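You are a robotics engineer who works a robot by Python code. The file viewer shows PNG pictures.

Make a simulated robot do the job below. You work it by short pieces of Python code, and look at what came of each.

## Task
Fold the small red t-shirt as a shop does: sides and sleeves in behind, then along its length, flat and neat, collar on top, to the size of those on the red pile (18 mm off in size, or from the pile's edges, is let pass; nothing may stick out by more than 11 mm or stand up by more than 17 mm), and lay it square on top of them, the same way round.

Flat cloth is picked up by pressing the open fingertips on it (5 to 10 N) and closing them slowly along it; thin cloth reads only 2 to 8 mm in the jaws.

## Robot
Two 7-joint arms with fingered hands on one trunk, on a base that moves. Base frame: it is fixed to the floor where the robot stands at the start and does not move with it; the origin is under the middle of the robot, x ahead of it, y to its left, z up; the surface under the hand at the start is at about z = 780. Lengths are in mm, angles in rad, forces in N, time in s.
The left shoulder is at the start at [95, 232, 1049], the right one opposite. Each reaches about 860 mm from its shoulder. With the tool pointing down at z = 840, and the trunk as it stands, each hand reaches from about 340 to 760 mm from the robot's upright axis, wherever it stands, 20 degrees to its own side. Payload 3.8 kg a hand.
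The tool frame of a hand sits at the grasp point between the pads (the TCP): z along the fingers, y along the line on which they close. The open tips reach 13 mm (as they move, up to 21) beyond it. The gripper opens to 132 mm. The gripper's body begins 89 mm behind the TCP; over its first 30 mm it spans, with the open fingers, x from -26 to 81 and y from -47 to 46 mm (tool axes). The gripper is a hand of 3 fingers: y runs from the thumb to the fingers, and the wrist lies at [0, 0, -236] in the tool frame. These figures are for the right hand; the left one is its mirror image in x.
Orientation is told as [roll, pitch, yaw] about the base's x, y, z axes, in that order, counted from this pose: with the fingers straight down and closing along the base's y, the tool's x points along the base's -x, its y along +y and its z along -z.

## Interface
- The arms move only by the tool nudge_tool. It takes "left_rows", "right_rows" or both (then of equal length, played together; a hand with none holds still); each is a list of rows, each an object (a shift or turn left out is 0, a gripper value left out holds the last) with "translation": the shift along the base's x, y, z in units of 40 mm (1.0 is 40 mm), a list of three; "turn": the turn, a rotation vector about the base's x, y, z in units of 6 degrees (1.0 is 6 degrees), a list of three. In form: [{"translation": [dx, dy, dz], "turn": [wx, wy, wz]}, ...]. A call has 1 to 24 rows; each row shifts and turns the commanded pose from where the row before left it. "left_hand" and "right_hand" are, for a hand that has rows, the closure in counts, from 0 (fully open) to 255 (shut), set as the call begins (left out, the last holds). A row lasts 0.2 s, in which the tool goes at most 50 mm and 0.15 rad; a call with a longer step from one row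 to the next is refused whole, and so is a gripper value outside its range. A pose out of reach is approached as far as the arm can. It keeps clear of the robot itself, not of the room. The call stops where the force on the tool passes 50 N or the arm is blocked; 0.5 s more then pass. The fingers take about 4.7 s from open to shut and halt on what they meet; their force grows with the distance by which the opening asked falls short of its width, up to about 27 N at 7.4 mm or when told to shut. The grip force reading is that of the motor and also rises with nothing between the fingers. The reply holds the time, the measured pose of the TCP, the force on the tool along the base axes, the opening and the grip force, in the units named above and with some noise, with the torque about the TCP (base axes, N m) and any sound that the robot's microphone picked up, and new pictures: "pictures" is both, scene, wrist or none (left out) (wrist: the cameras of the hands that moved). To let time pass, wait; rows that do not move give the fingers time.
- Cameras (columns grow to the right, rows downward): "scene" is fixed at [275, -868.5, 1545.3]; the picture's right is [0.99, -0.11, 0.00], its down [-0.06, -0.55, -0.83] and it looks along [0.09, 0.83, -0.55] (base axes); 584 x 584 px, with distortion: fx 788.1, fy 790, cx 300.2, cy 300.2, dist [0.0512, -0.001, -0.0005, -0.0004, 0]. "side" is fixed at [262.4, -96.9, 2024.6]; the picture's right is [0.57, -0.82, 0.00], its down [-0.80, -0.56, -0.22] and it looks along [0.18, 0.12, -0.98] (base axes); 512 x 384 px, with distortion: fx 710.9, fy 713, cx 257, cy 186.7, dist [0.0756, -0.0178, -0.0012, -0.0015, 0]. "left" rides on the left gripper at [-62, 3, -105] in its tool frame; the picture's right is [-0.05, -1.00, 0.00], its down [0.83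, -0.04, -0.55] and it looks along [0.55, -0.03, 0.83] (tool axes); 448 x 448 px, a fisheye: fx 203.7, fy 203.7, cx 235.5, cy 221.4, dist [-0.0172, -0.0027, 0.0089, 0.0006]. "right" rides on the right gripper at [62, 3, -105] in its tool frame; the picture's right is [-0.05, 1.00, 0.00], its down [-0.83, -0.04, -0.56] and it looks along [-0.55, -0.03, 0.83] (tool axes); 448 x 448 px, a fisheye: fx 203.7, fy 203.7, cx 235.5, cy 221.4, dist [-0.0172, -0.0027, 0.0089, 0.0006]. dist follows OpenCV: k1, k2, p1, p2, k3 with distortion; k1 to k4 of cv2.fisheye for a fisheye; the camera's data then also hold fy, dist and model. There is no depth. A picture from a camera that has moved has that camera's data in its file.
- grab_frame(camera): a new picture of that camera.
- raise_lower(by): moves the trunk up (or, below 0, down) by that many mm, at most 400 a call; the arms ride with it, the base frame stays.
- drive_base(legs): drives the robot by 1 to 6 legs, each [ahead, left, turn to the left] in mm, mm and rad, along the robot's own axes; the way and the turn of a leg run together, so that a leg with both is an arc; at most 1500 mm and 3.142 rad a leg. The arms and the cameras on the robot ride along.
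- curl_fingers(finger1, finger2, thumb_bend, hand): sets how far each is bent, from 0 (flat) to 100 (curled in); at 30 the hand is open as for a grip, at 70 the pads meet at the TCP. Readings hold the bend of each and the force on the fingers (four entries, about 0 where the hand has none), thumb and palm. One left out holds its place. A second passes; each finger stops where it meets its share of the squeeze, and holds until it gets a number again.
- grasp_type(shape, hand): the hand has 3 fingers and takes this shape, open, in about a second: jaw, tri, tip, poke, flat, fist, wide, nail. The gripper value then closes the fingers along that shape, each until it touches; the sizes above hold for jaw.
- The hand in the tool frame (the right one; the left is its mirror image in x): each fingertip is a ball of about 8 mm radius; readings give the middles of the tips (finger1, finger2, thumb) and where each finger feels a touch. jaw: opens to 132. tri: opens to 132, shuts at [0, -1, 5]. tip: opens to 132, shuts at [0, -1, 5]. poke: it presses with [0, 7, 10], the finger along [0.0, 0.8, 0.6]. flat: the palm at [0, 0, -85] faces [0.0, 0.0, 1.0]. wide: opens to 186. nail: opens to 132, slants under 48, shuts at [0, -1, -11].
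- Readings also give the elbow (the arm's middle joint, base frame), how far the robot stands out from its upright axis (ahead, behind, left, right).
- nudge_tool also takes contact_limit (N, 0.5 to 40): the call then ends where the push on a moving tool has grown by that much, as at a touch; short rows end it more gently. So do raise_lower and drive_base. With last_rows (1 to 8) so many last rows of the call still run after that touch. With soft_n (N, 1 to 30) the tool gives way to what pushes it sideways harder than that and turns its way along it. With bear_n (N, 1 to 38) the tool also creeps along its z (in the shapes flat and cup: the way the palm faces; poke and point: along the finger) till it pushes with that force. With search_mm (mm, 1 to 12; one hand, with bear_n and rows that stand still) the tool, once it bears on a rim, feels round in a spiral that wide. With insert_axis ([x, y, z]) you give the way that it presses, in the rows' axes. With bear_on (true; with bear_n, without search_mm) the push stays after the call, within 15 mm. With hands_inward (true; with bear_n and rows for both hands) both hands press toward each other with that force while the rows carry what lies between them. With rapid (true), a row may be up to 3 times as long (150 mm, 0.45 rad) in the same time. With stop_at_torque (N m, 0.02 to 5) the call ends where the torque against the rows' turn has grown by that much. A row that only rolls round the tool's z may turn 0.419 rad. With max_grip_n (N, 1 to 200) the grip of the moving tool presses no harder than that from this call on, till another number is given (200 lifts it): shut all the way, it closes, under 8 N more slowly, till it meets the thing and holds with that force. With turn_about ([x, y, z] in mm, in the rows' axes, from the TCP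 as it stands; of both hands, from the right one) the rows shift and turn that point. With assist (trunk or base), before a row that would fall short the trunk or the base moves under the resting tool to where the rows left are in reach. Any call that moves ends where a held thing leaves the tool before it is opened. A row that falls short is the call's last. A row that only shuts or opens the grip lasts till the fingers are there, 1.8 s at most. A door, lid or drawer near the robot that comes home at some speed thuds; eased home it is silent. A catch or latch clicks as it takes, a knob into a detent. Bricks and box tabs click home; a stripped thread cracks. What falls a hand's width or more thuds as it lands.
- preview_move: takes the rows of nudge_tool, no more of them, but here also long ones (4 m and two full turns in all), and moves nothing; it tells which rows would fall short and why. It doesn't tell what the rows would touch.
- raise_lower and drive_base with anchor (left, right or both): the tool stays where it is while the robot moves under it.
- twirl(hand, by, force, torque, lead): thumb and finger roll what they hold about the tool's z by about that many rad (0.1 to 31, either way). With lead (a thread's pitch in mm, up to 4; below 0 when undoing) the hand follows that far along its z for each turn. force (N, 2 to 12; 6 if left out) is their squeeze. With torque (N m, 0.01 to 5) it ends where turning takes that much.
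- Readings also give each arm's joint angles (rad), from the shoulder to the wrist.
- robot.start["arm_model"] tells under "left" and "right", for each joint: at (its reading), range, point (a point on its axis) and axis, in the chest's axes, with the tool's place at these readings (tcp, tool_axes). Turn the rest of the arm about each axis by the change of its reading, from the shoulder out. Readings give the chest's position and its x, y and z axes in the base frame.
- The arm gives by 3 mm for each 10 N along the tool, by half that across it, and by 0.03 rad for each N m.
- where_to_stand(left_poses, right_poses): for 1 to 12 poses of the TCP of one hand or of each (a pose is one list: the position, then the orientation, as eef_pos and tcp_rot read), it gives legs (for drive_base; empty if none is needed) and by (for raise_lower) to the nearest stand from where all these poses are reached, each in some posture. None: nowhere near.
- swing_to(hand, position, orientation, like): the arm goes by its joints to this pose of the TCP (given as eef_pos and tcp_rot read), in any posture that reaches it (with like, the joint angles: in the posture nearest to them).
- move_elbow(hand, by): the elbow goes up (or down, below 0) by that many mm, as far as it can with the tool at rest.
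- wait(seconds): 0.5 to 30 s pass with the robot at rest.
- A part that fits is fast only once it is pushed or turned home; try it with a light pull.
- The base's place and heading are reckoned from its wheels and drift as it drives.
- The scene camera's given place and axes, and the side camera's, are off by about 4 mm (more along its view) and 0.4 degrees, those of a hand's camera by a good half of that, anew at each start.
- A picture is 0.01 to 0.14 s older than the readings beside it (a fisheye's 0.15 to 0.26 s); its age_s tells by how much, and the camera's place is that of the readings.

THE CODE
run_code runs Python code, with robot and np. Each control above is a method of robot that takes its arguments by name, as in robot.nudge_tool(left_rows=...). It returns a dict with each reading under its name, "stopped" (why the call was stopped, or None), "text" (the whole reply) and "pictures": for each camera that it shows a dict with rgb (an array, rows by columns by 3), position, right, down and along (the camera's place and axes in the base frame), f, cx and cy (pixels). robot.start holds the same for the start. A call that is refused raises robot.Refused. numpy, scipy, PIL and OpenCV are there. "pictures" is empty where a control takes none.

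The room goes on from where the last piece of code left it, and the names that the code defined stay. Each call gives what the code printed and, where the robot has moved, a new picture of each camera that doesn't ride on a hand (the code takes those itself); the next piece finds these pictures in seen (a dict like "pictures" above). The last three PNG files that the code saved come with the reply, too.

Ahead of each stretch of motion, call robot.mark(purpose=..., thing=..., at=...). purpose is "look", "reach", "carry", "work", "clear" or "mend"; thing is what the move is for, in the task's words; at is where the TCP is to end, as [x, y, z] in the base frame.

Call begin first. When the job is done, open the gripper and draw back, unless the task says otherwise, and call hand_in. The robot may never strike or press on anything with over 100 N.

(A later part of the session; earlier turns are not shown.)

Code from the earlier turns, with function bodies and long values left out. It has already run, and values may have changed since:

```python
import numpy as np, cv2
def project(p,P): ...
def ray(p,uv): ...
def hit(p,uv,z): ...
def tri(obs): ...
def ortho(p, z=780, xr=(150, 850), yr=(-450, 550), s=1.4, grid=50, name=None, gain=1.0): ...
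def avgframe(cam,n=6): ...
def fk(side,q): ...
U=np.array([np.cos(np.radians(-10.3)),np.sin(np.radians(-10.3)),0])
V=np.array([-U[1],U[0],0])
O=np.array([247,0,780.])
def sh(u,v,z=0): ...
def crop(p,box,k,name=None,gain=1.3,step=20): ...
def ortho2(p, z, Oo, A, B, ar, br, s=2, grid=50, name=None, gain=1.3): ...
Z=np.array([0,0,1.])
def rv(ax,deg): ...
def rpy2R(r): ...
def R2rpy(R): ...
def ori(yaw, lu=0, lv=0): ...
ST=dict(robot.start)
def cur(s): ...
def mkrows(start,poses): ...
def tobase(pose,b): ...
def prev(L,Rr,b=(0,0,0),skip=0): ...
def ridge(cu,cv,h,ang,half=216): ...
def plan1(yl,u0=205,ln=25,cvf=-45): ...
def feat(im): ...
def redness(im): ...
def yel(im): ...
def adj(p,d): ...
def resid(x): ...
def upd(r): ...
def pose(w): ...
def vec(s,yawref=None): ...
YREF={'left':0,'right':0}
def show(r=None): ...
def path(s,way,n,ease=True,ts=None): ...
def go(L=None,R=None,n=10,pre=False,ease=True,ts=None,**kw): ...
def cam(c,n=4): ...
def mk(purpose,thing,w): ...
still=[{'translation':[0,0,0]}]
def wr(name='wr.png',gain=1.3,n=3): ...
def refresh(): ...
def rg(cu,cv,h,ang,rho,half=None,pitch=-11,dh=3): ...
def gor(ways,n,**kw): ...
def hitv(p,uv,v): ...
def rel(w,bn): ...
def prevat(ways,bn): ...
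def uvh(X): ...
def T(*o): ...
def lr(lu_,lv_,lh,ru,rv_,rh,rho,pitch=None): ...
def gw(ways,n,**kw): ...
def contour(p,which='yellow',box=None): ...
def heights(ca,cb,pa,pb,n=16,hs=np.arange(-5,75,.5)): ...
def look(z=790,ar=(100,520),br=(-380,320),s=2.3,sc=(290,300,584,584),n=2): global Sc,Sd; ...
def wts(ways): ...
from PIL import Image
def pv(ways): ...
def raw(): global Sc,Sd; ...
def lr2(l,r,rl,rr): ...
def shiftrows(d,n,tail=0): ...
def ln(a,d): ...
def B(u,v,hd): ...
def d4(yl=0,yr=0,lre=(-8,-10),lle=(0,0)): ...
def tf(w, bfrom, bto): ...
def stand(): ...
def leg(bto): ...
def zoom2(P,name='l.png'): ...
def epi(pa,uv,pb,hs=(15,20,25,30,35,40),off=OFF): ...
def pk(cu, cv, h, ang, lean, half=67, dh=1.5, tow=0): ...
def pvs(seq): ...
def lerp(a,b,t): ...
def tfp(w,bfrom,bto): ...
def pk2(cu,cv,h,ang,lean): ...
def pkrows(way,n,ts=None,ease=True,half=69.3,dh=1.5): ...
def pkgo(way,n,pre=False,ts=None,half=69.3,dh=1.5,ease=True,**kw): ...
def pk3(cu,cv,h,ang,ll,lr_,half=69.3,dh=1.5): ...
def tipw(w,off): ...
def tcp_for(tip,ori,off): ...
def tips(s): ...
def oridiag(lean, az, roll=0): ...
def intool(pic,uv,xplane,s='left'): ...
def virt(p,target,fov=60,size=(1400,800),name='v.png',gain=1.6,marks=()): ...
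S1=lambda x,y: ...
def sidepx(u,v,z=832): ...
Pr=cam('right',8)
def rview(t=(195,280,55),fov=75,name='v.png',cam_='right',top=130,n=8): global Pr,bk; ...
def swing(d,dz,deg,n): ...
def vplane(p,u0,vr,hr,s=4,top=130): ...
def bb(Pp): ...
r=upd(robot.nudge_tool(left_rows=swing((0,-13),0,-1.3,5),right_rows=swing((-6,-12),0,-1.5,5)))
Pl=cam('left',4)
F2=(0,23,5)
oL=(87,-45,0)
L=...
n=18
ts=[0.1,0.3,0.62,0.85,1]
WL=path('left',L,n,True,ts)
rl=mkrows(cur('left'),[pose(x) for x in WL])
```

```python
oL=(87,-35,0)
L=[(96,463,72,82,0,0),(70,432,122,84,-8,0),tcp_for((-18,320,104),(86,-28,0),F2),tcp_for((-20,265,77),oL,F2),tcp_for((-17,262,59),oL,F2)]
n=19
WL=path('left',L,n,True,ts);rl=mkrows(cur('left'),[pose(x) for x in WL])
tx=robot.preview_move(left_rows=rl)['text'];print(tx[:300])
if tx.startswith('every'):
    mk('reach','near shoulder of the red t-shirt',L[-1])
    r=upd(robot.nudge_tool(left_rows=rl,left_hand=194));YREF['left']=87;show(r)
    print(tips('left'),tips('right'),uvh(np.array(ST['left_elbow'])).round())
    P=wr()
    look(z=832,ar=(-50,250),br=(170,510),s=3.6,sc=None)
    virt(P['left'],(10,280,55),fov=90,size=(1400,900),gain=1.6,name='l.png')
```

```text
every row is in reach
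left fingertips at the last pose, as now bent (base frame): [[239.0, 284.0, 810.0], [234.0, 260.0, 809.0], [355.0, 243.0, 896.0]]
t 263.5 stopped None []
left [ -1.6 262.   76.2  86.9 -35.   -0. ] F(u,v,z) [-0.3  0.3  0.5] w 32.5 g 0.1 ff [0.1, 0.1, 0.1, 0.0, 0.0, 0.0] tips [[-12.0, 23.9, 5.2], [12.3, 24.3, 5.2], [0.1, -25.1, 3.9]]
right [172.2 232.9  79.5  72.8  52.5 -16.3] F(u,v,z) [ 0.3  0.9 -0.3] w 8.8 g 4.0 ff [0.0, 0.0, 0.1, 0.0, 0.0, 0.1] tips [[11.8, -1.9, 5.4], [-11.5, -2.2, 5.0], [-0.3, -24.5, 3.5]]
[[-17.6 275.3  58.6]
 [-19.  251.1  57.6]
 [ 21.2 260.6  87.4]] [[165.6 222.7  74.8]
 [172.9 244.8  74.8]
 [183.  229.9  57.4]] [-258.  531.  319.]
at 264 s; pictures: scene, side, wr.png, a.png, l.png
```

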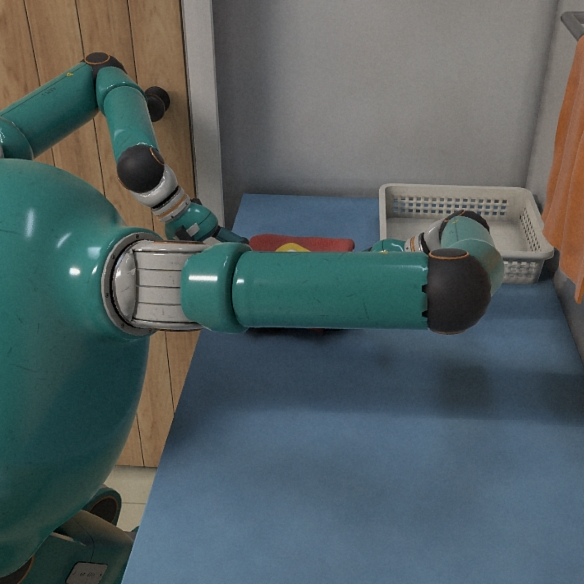

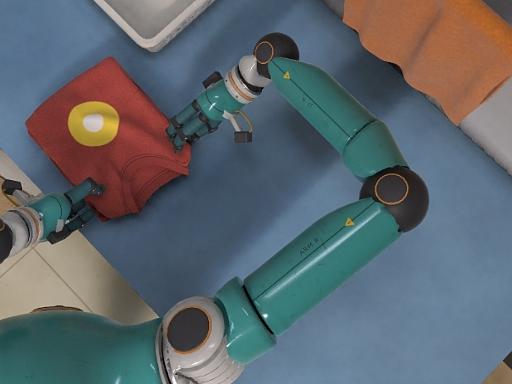

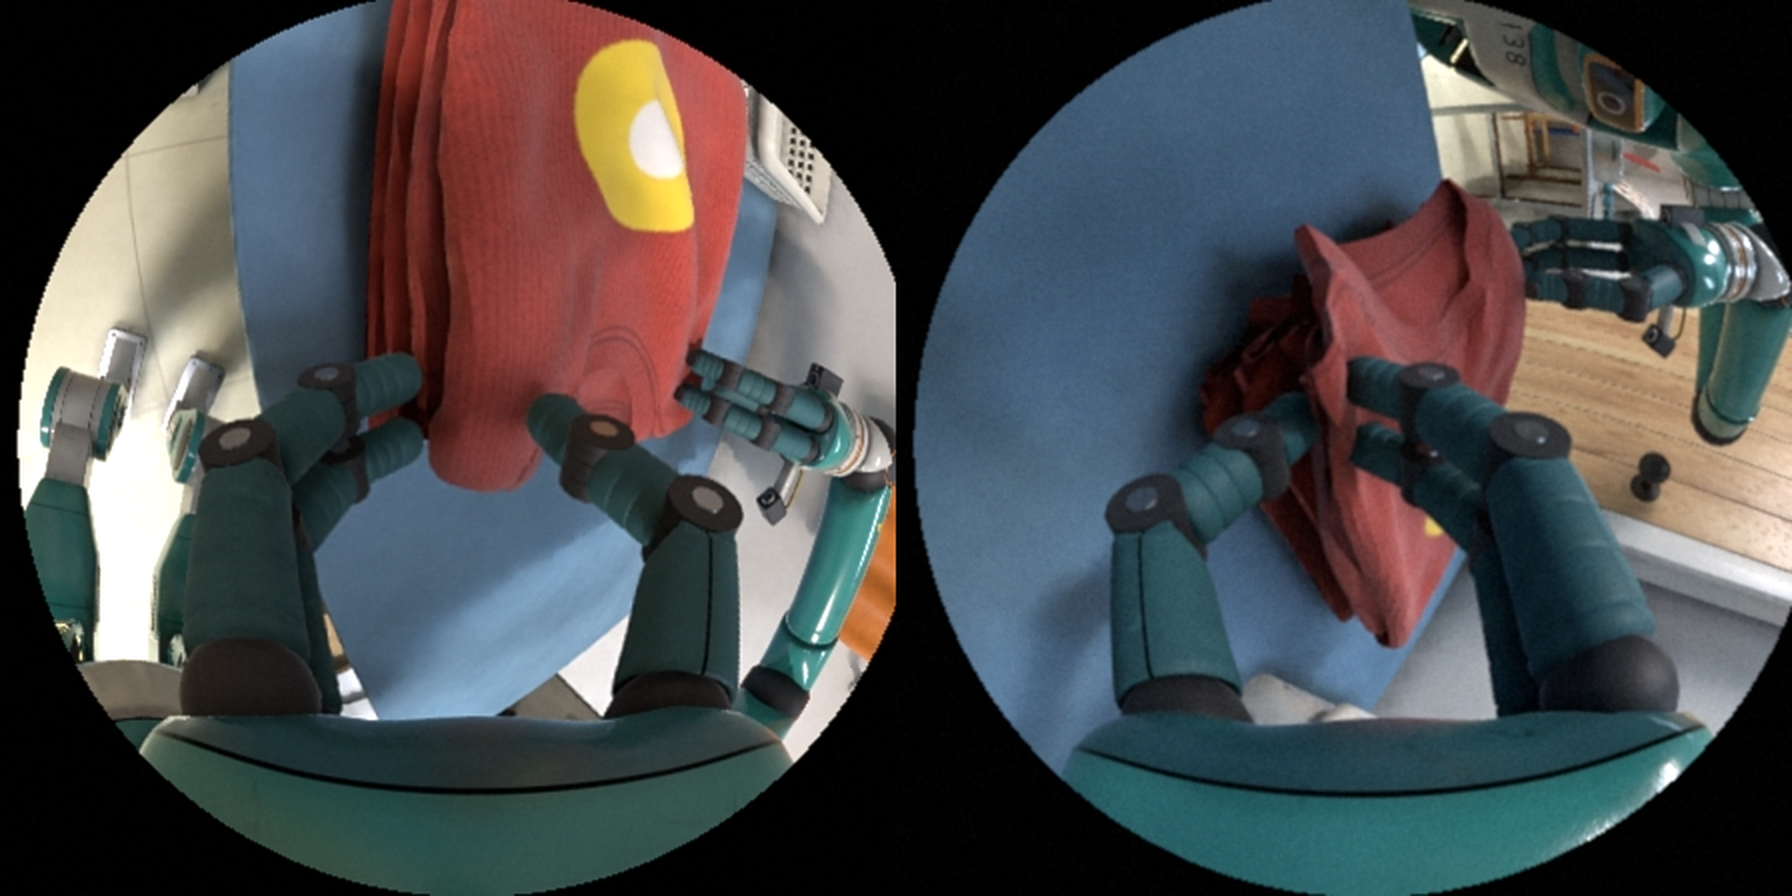

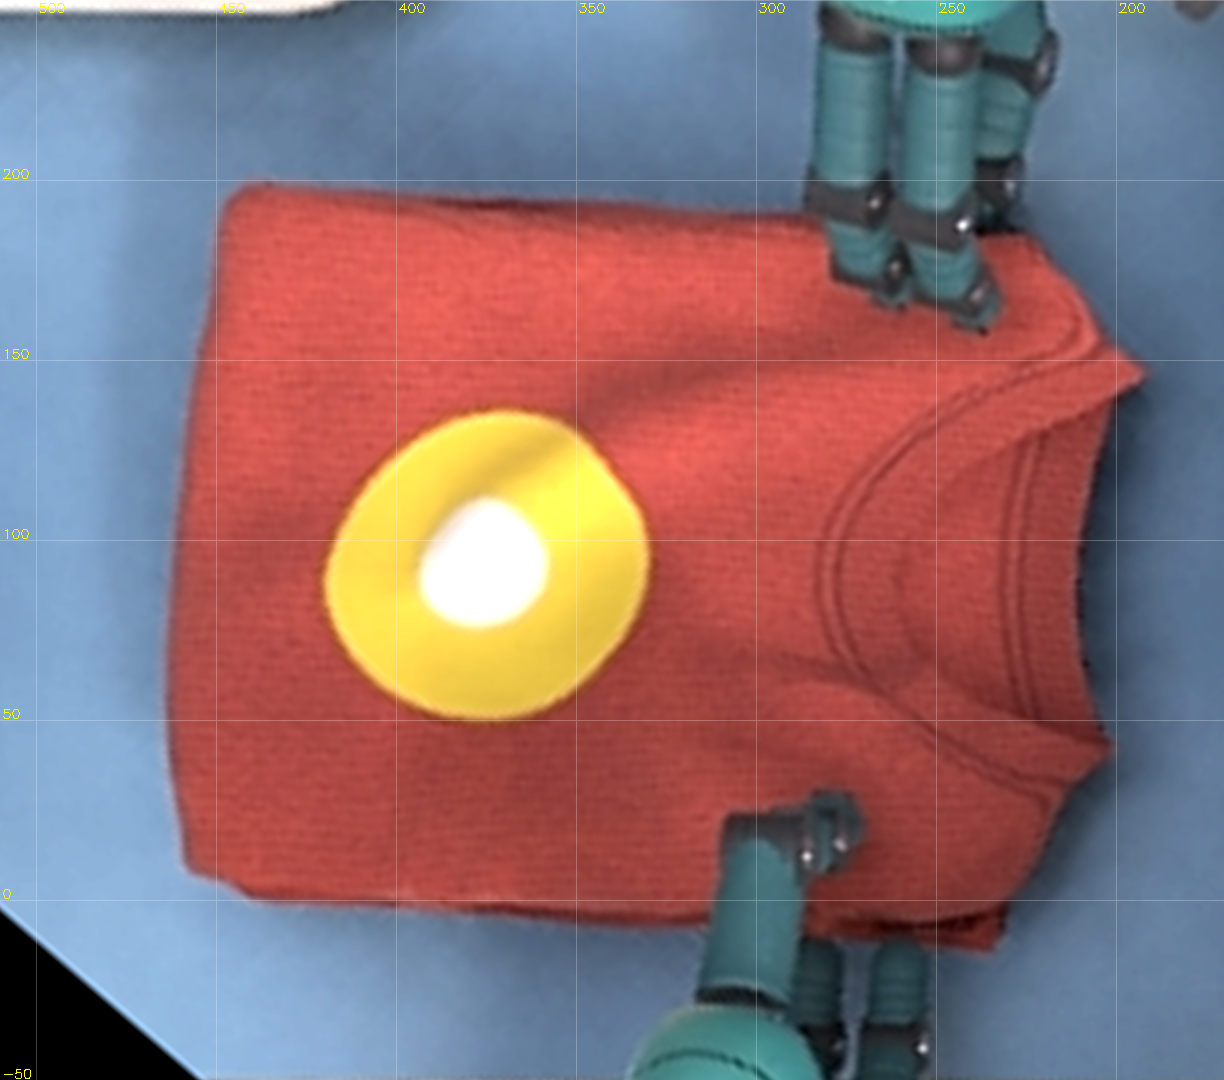

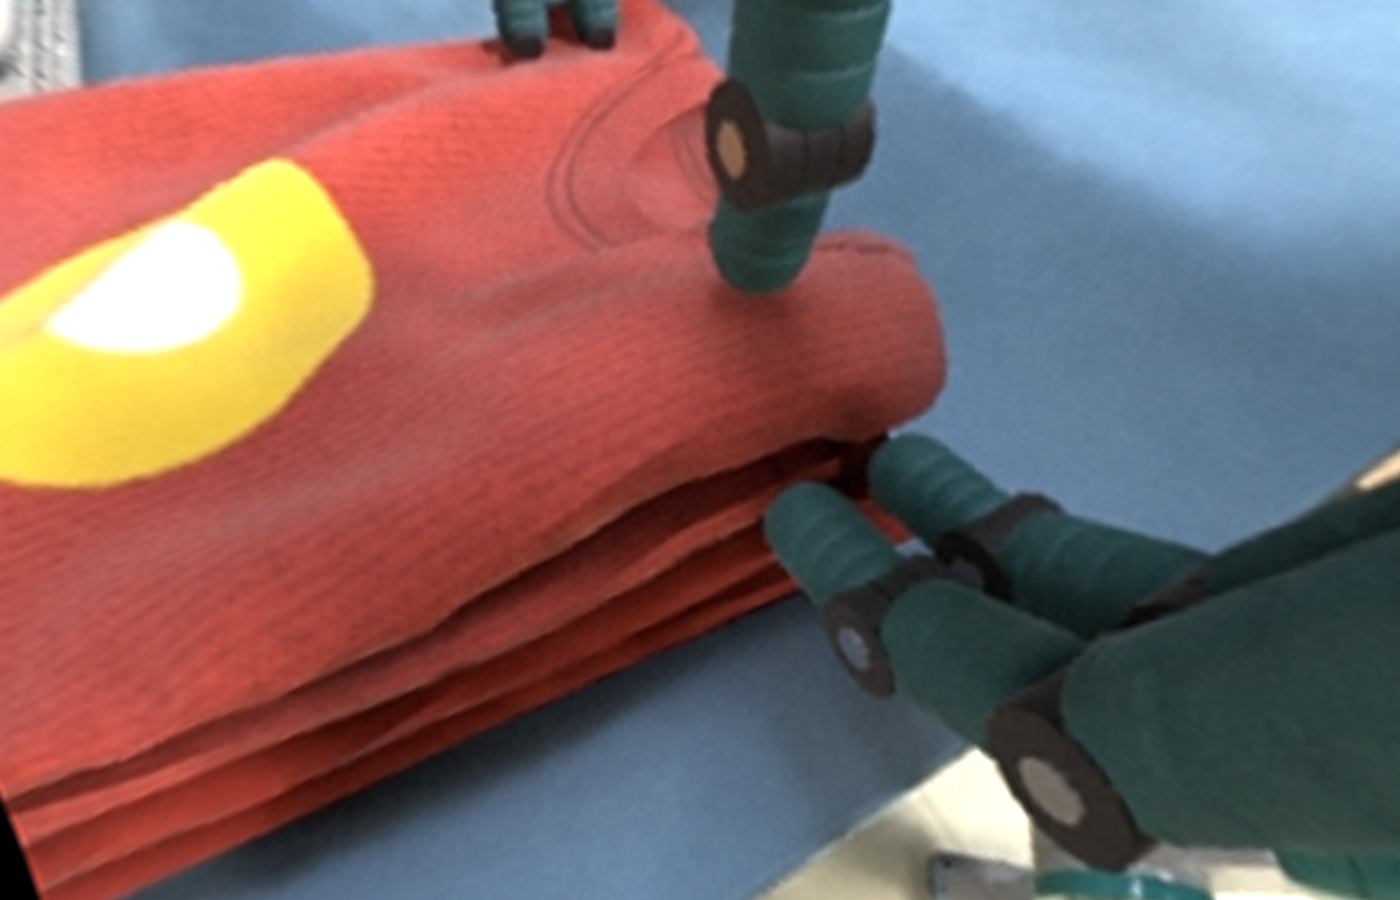

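```python
Pl=cam('left',10);print(uvh(np.array(Pl['position'])).round())
Image.fromarray(np.vstack([vplane(Pl,-3,(200,420),(-10,100),s=6,top=200),])).save('l.png')
Pr=cam('right',10);print(uvh(np.array(Pr['position'])).round())
def uplane(p,v0,ur,hr,s=4,top=130):
    u=ur[0]+np.arange(int((ur[1]-ur[0])*s))/s;h=hr[1]-np.arange(int((hr[1]-hr[0])*s))/s
    Q=O+v0*V+u[None,:,None]*U+h[:,None,None]*Z
    uv=project(p,Q).astype(np.float32);im=cv2.remap(p['rgb'],uv[...,0],uv[...,1],cv2.INTER_CUBIC)
    im=(255*np.clip(im/top,0,1)**0.7).astype(np.uint8);ov=im.copy()
    for x in range(int(np.ceil(ur[0]/20))*20,ur[1],20):
        c=int((x-ur[0])*s);cv2.line(ov,(c,0),(c,im.shape[0]),(255,255,255),1)
    for y in range(int(np.ceil(hr[0]/20))*20,hr[1],20):
        c=int((hr[1]-y)*s);cv2.line(ov,(0,c),(im.shape[1],c),(255,255,255),1)
    im=cv2.addWeighted(ov,0.25,im,0.75,0)
    for x in range(int(np.ceil(ur[0]/20))*20,ur[1],20): cv2.putText(im,str(x),(int((x-ur[0])*s)+2,12),0,0.45,(255,255,0),1)
    for y in range(int(np.ceil(hr[0]/20))*20,hr[1],20): cv2.putText(im,str(y),(2,int((hr[1]-y)*s)-2),0,0.45,(255,255,0),1)
    return im
Image.fromarray(vplane(Pr,35,(170,470),(20,110),s=4.5)).save('r.png')
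```

```text
[-61. 324. 161.]
[234. 149. 142.]
at 264 s; pictures: l.png, r.png
```

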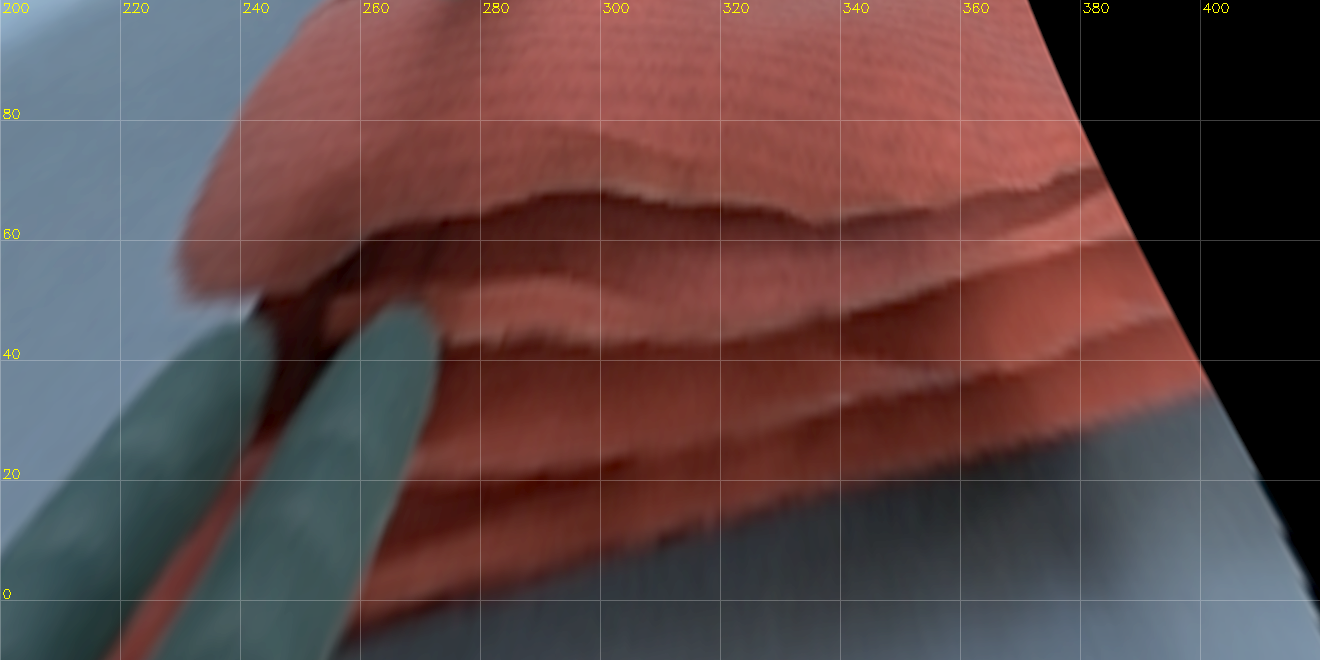

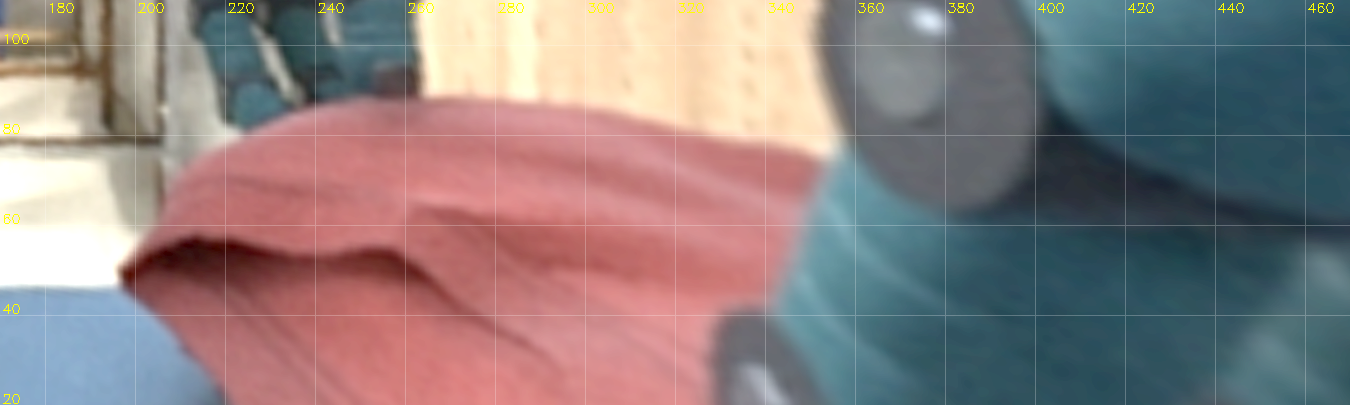

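```python
F3=(0,32,5);F4=(0,28,5)
L=[tcp_for((-8,264,57),oL,F4),tcp_for((10,264,57),oL,F3),tcp_for((20,264,60),oL,F3),tcp_for((20,264,82),oL,F3)]
mk('reach','near shoulder of the red t-shirt',L[-1])
go(L,None,11,ts=[0.25,0.5,0.68,1],left_hand=162)
print(tips('left'))
P=wr()
look(z=832,ar=(-50,250),br=(170,510),s=3.6,sc=None)
Pl=cam('left',8);Pr=cam('right',8)
Image.fromarray(np.vstack([vplane(Pl,5,(190,415),(20,120),s=6,top=170),vplane(Pr,35,(170,470),(20,130),s=4.5)])).save('l.png')
```

```text
t 266.0 stopped None []
left [ 43.3 262.2 104.6  86.9 -35.   -0. ] F(u,v,z) [-0.4  0.   0.1] w 47.9 g 0.0 ff [0.1, 0.0, 0.0, 0.1, 0.1, 0.1] tips [[-11.3, 31.8, 5.1], [11.3, 32.3, 5.5], [-0.4, -33.0, 4.7]]
right [172.2 232.9  79.6  72.9  52.5 -16.3] F(u,v,z) [ 0.3  0.9 -0.3] w 8.8 g 3.9 ff [0.0, 0.0, 0.0, 0.0, 0.0, 0.0] tips [[11.8, -1.9, 5.4], [-11.5, -2.2, 5.0], [-0.3, -24.5, 3.5]]
[[ 20.8 275.2  82.5]
 [ 19.6 252.6  81.2]
 [ 73.  260.8 119.7]]
at 266 s; pictures: scene, side, wr.png, a.png, l.png
```

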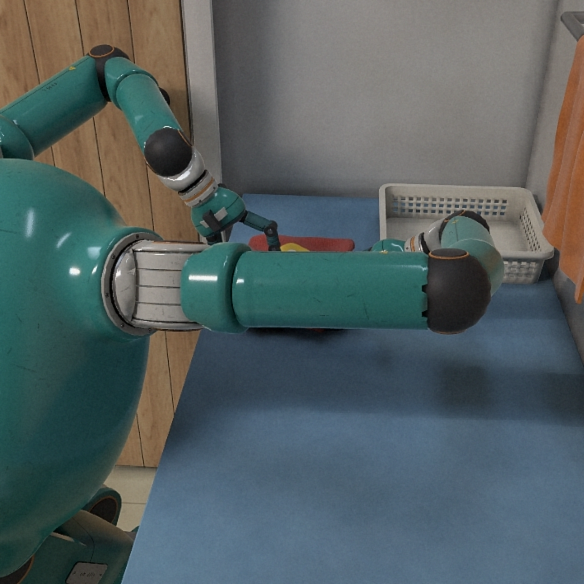

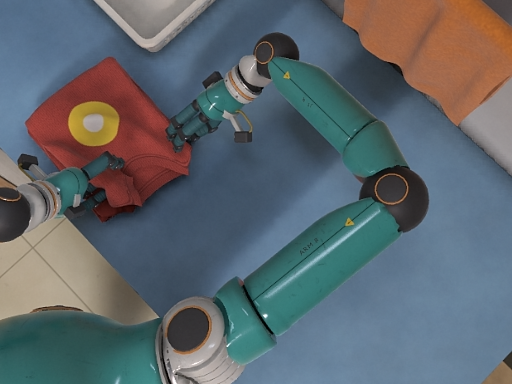

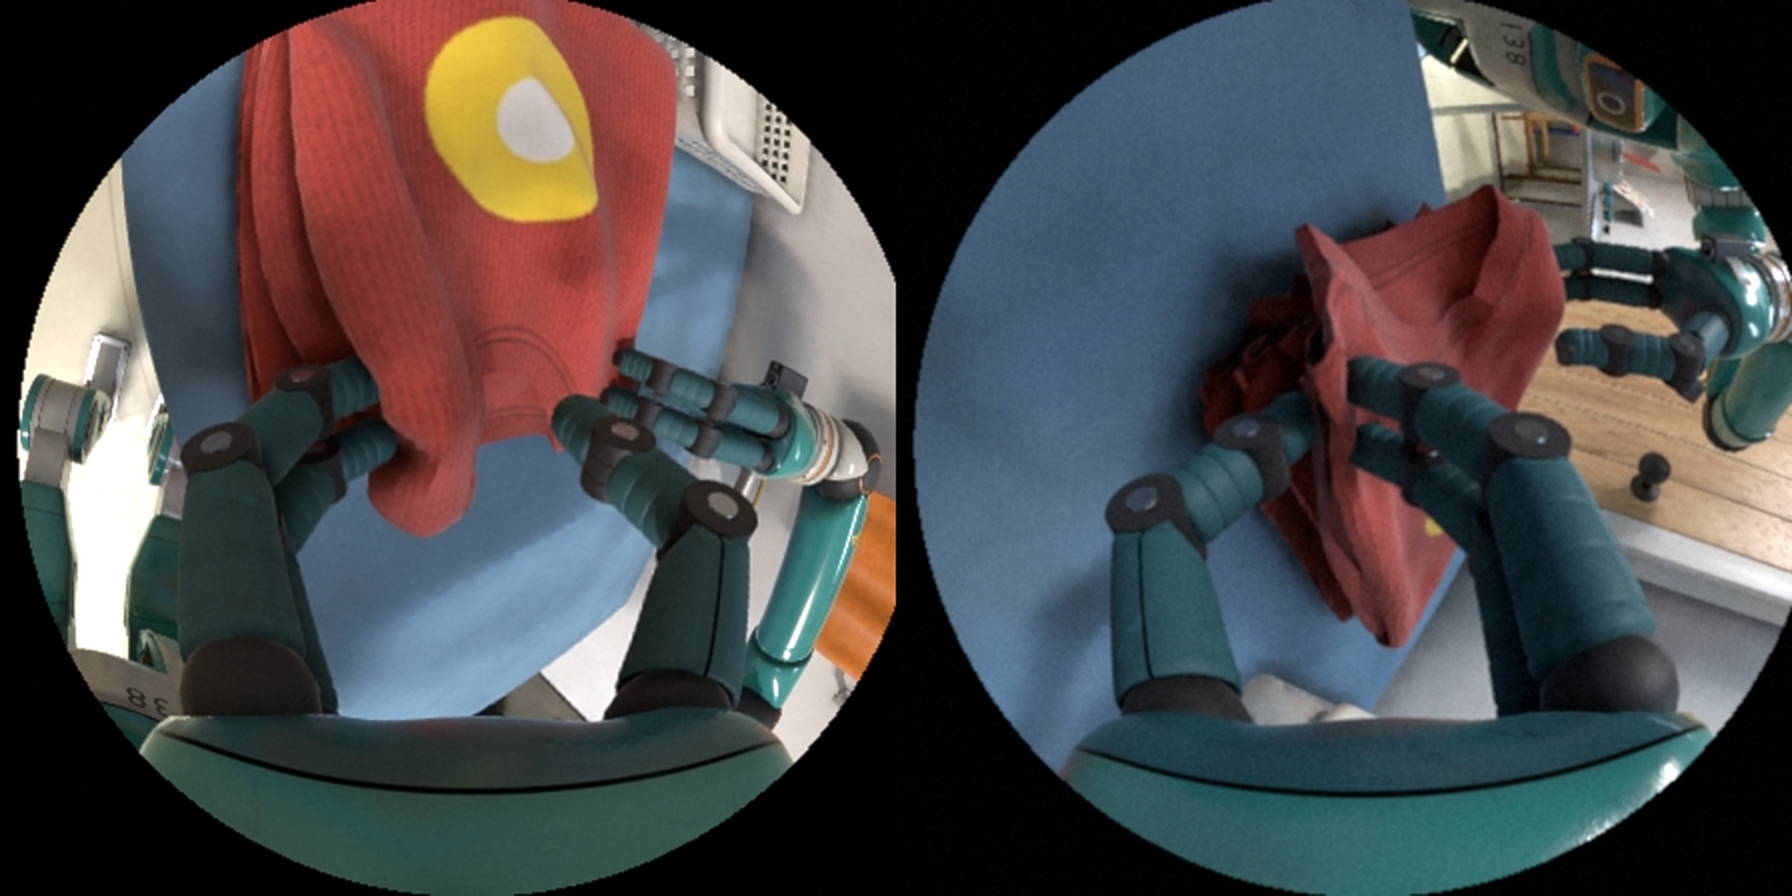

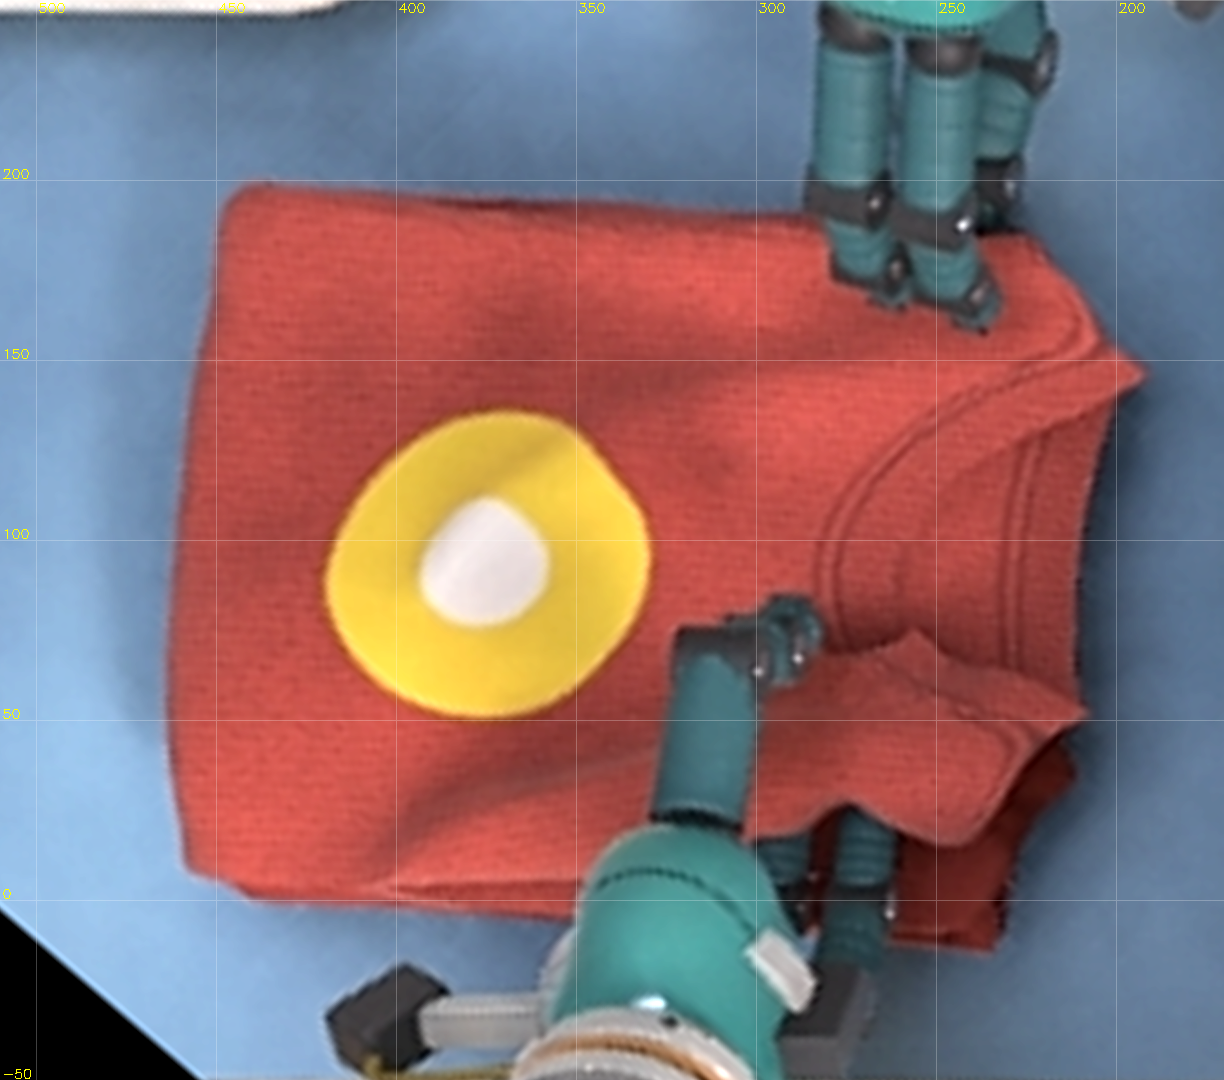

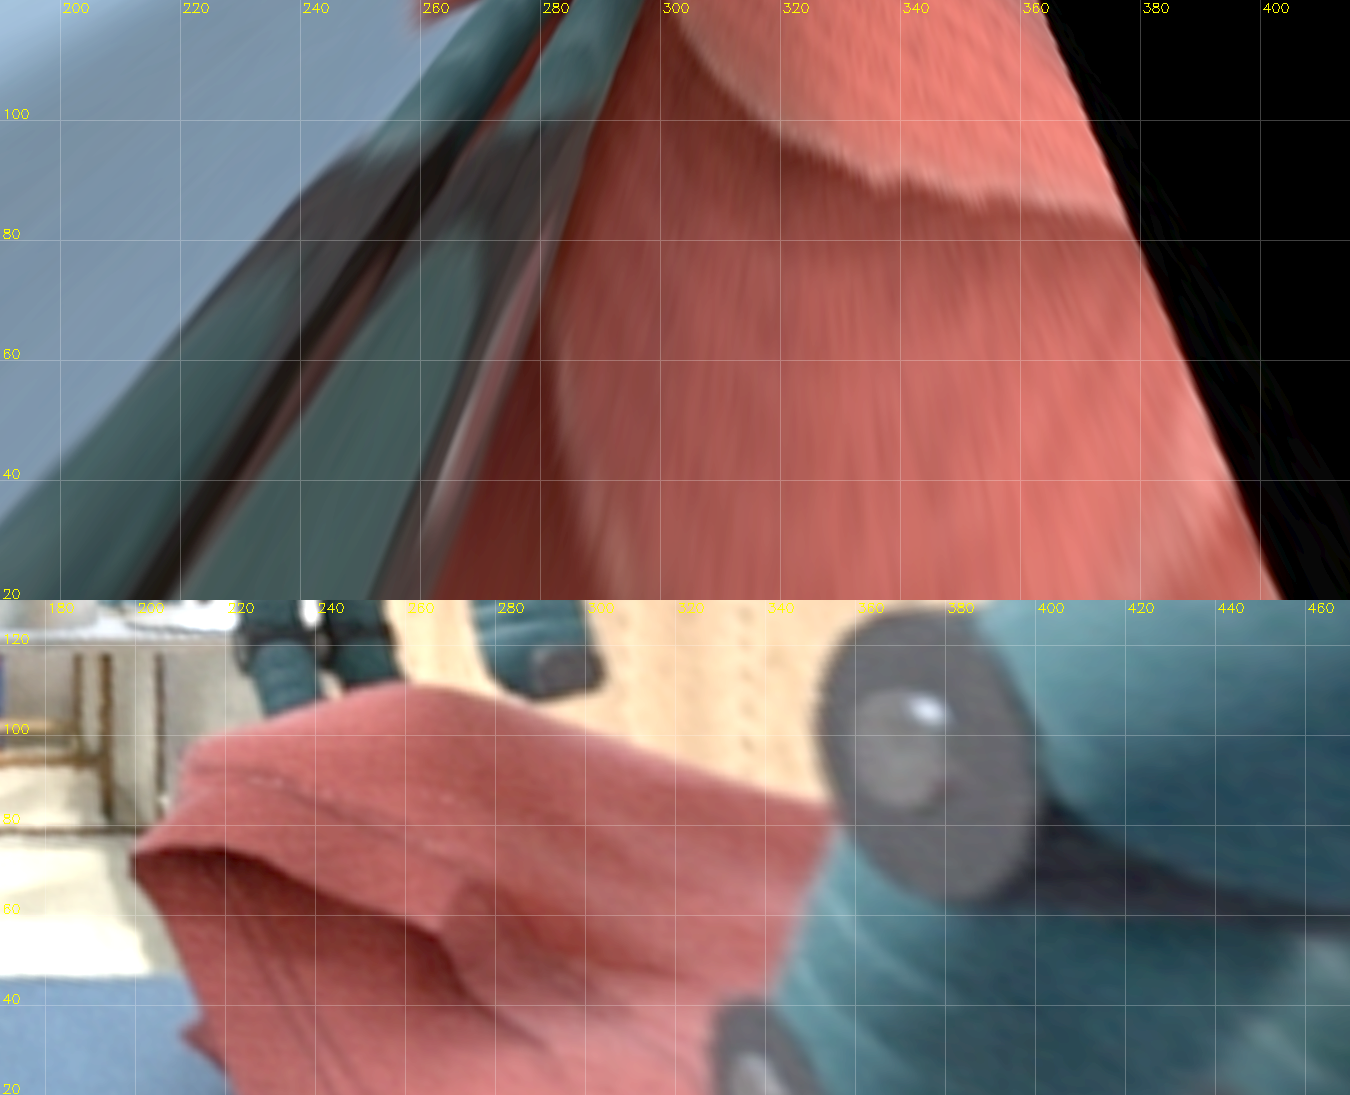

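```python
Pg=dict(Pl);Pg['rgb']=(255*(np.clip(Pl['rgb'].astype(float)/170,0,1))**0.7).astype(np.float32)
ortho2(Pg,828,O,U,V,(-40,110),(200,420),s=6,gain=1,grid=20,name='l.png');print(uvh(np.array(Pl['position'])).round())
rview(t=(90,240,60),fov=70,name='v.png')
```

```text
[-16. 324. 190.]
at 266 s; pictures: l.png, v.png
```

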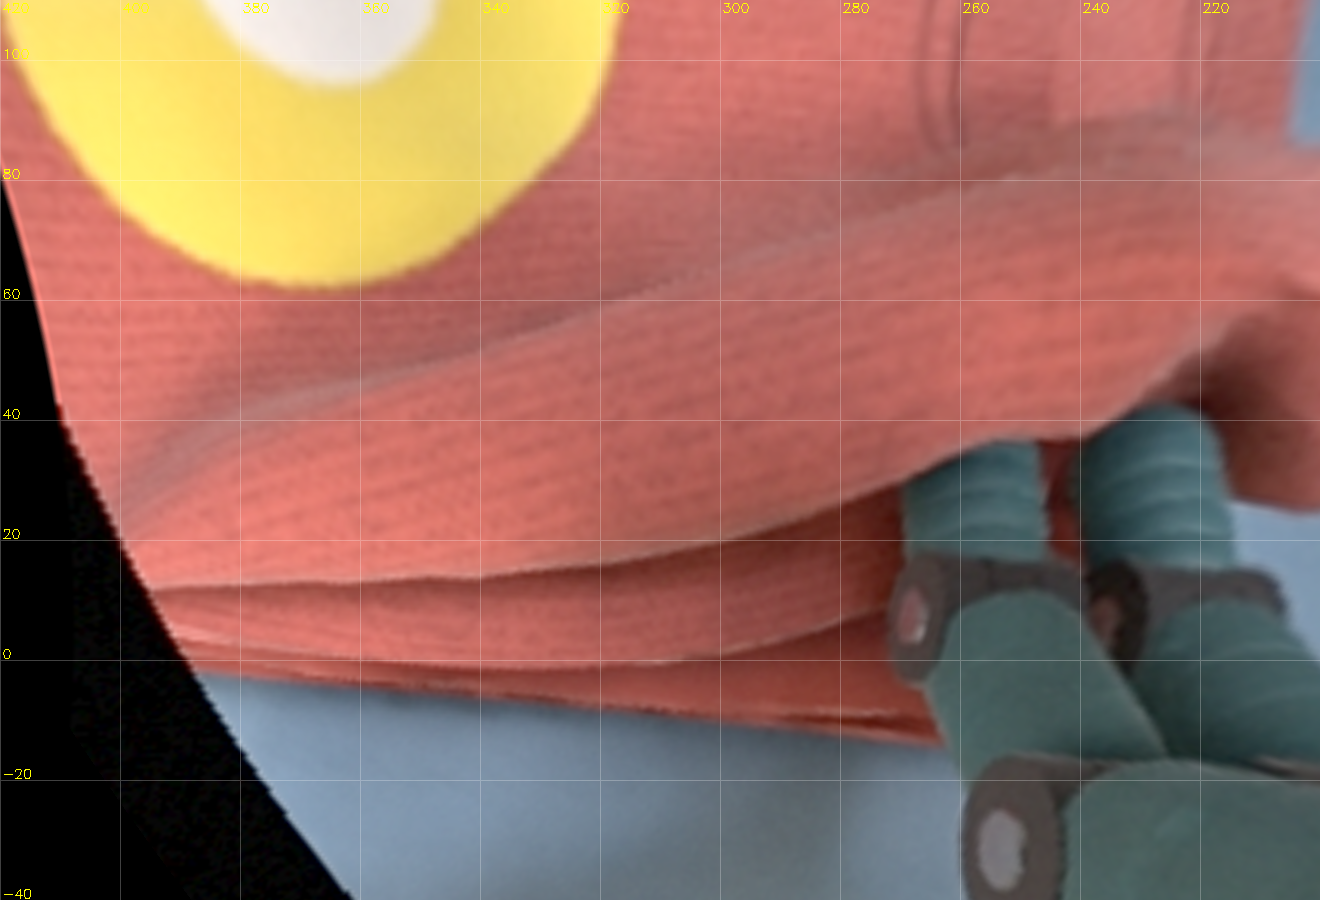

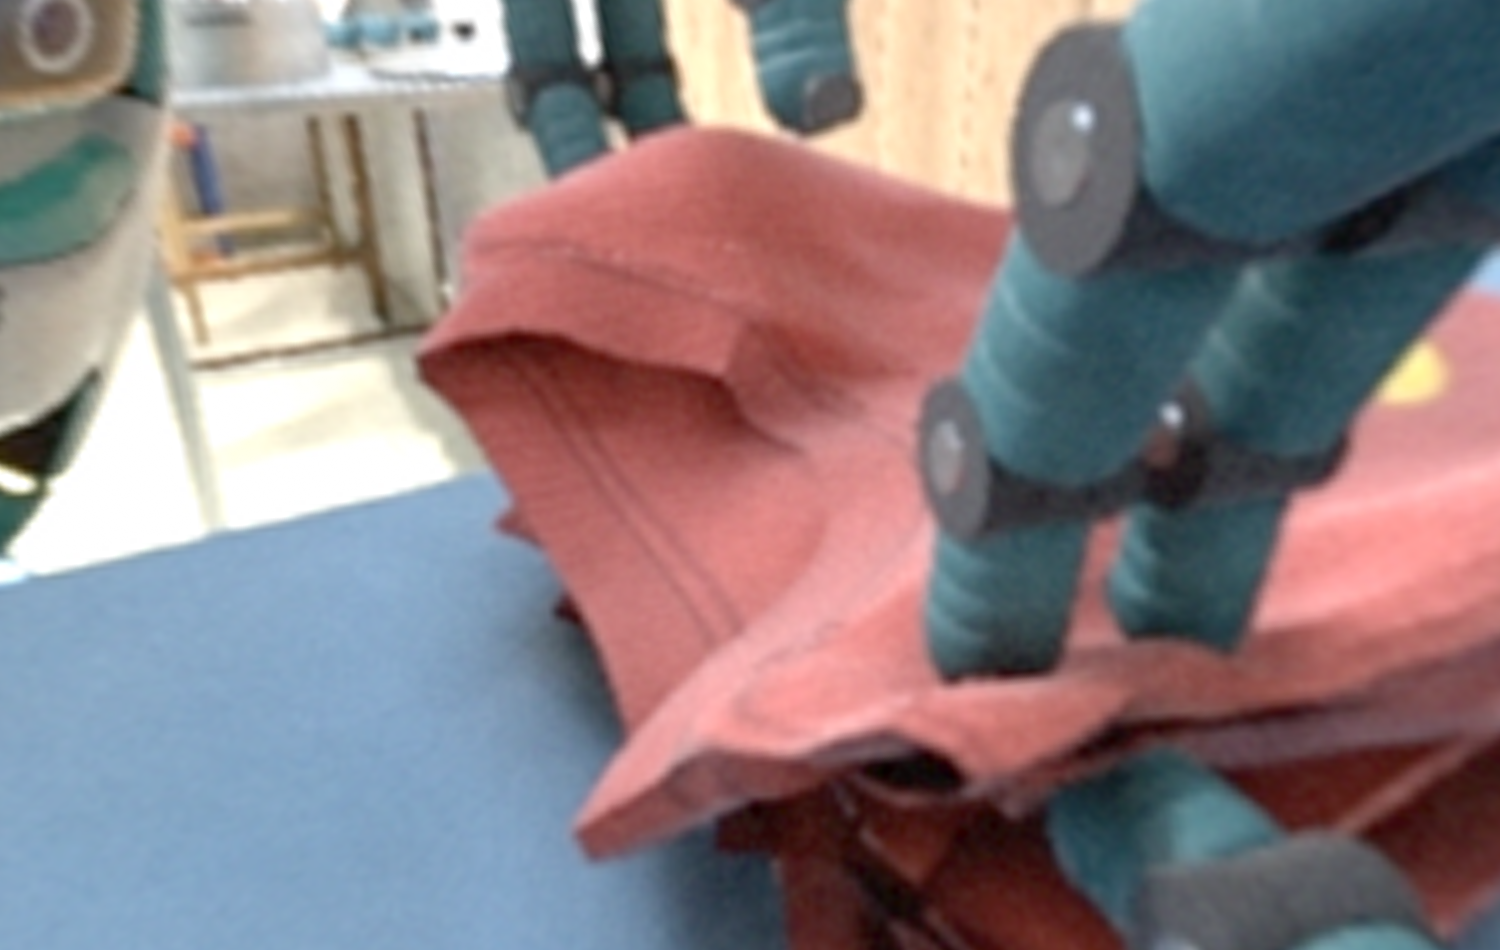

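```python
mk('reach','near shoulder of the red t-shirt',(30,262,92))
r=upd(robot.nudge_tool(left_rows=still*2+shiftrows(-U*10-Z*10,8,4),left_hand=255,max_grip_n=8));show(r)
print(tips('left'))
P=wr()
look(z=832,ar=(-50,250),br=(170,510),s=3.6,sc=None)
```

```text
t 271.4 stopped None []
left [ 33.3 262.1  94.5  86.9 -35.   -0. ] F(u,v,z) [-0.   0.2  0.5] w 0.0 g 7.7 ff [0.0, 0.1, 0.0, 0.1, 0.1, 0.1] tips [[-12.4, 9.0, 6.9], [12.2, 7.8, 7.1], [0.6, -10.6, 6.2]]
right [172.2 232.9  79.5  72.8  52.5 -16.3] F(u,v,z) [ 0.5  0.7 -0.4] w 8.8 g 4.2 ff [0.1, 0.0, 0.0, 0.1, 0.0, 0.0] tips [[11.8, -1.9, 5.4], [-11.5, -2.2, 5.0], [-0.3, -24.5, 3.5]]
[[ 30.4 274.9  84.1]
 [ 30.4 250.3  83.8]
 [ 45.5 260.9  95.5]]
at 271 s; pictures: scene, side, wr.png, a.png
```

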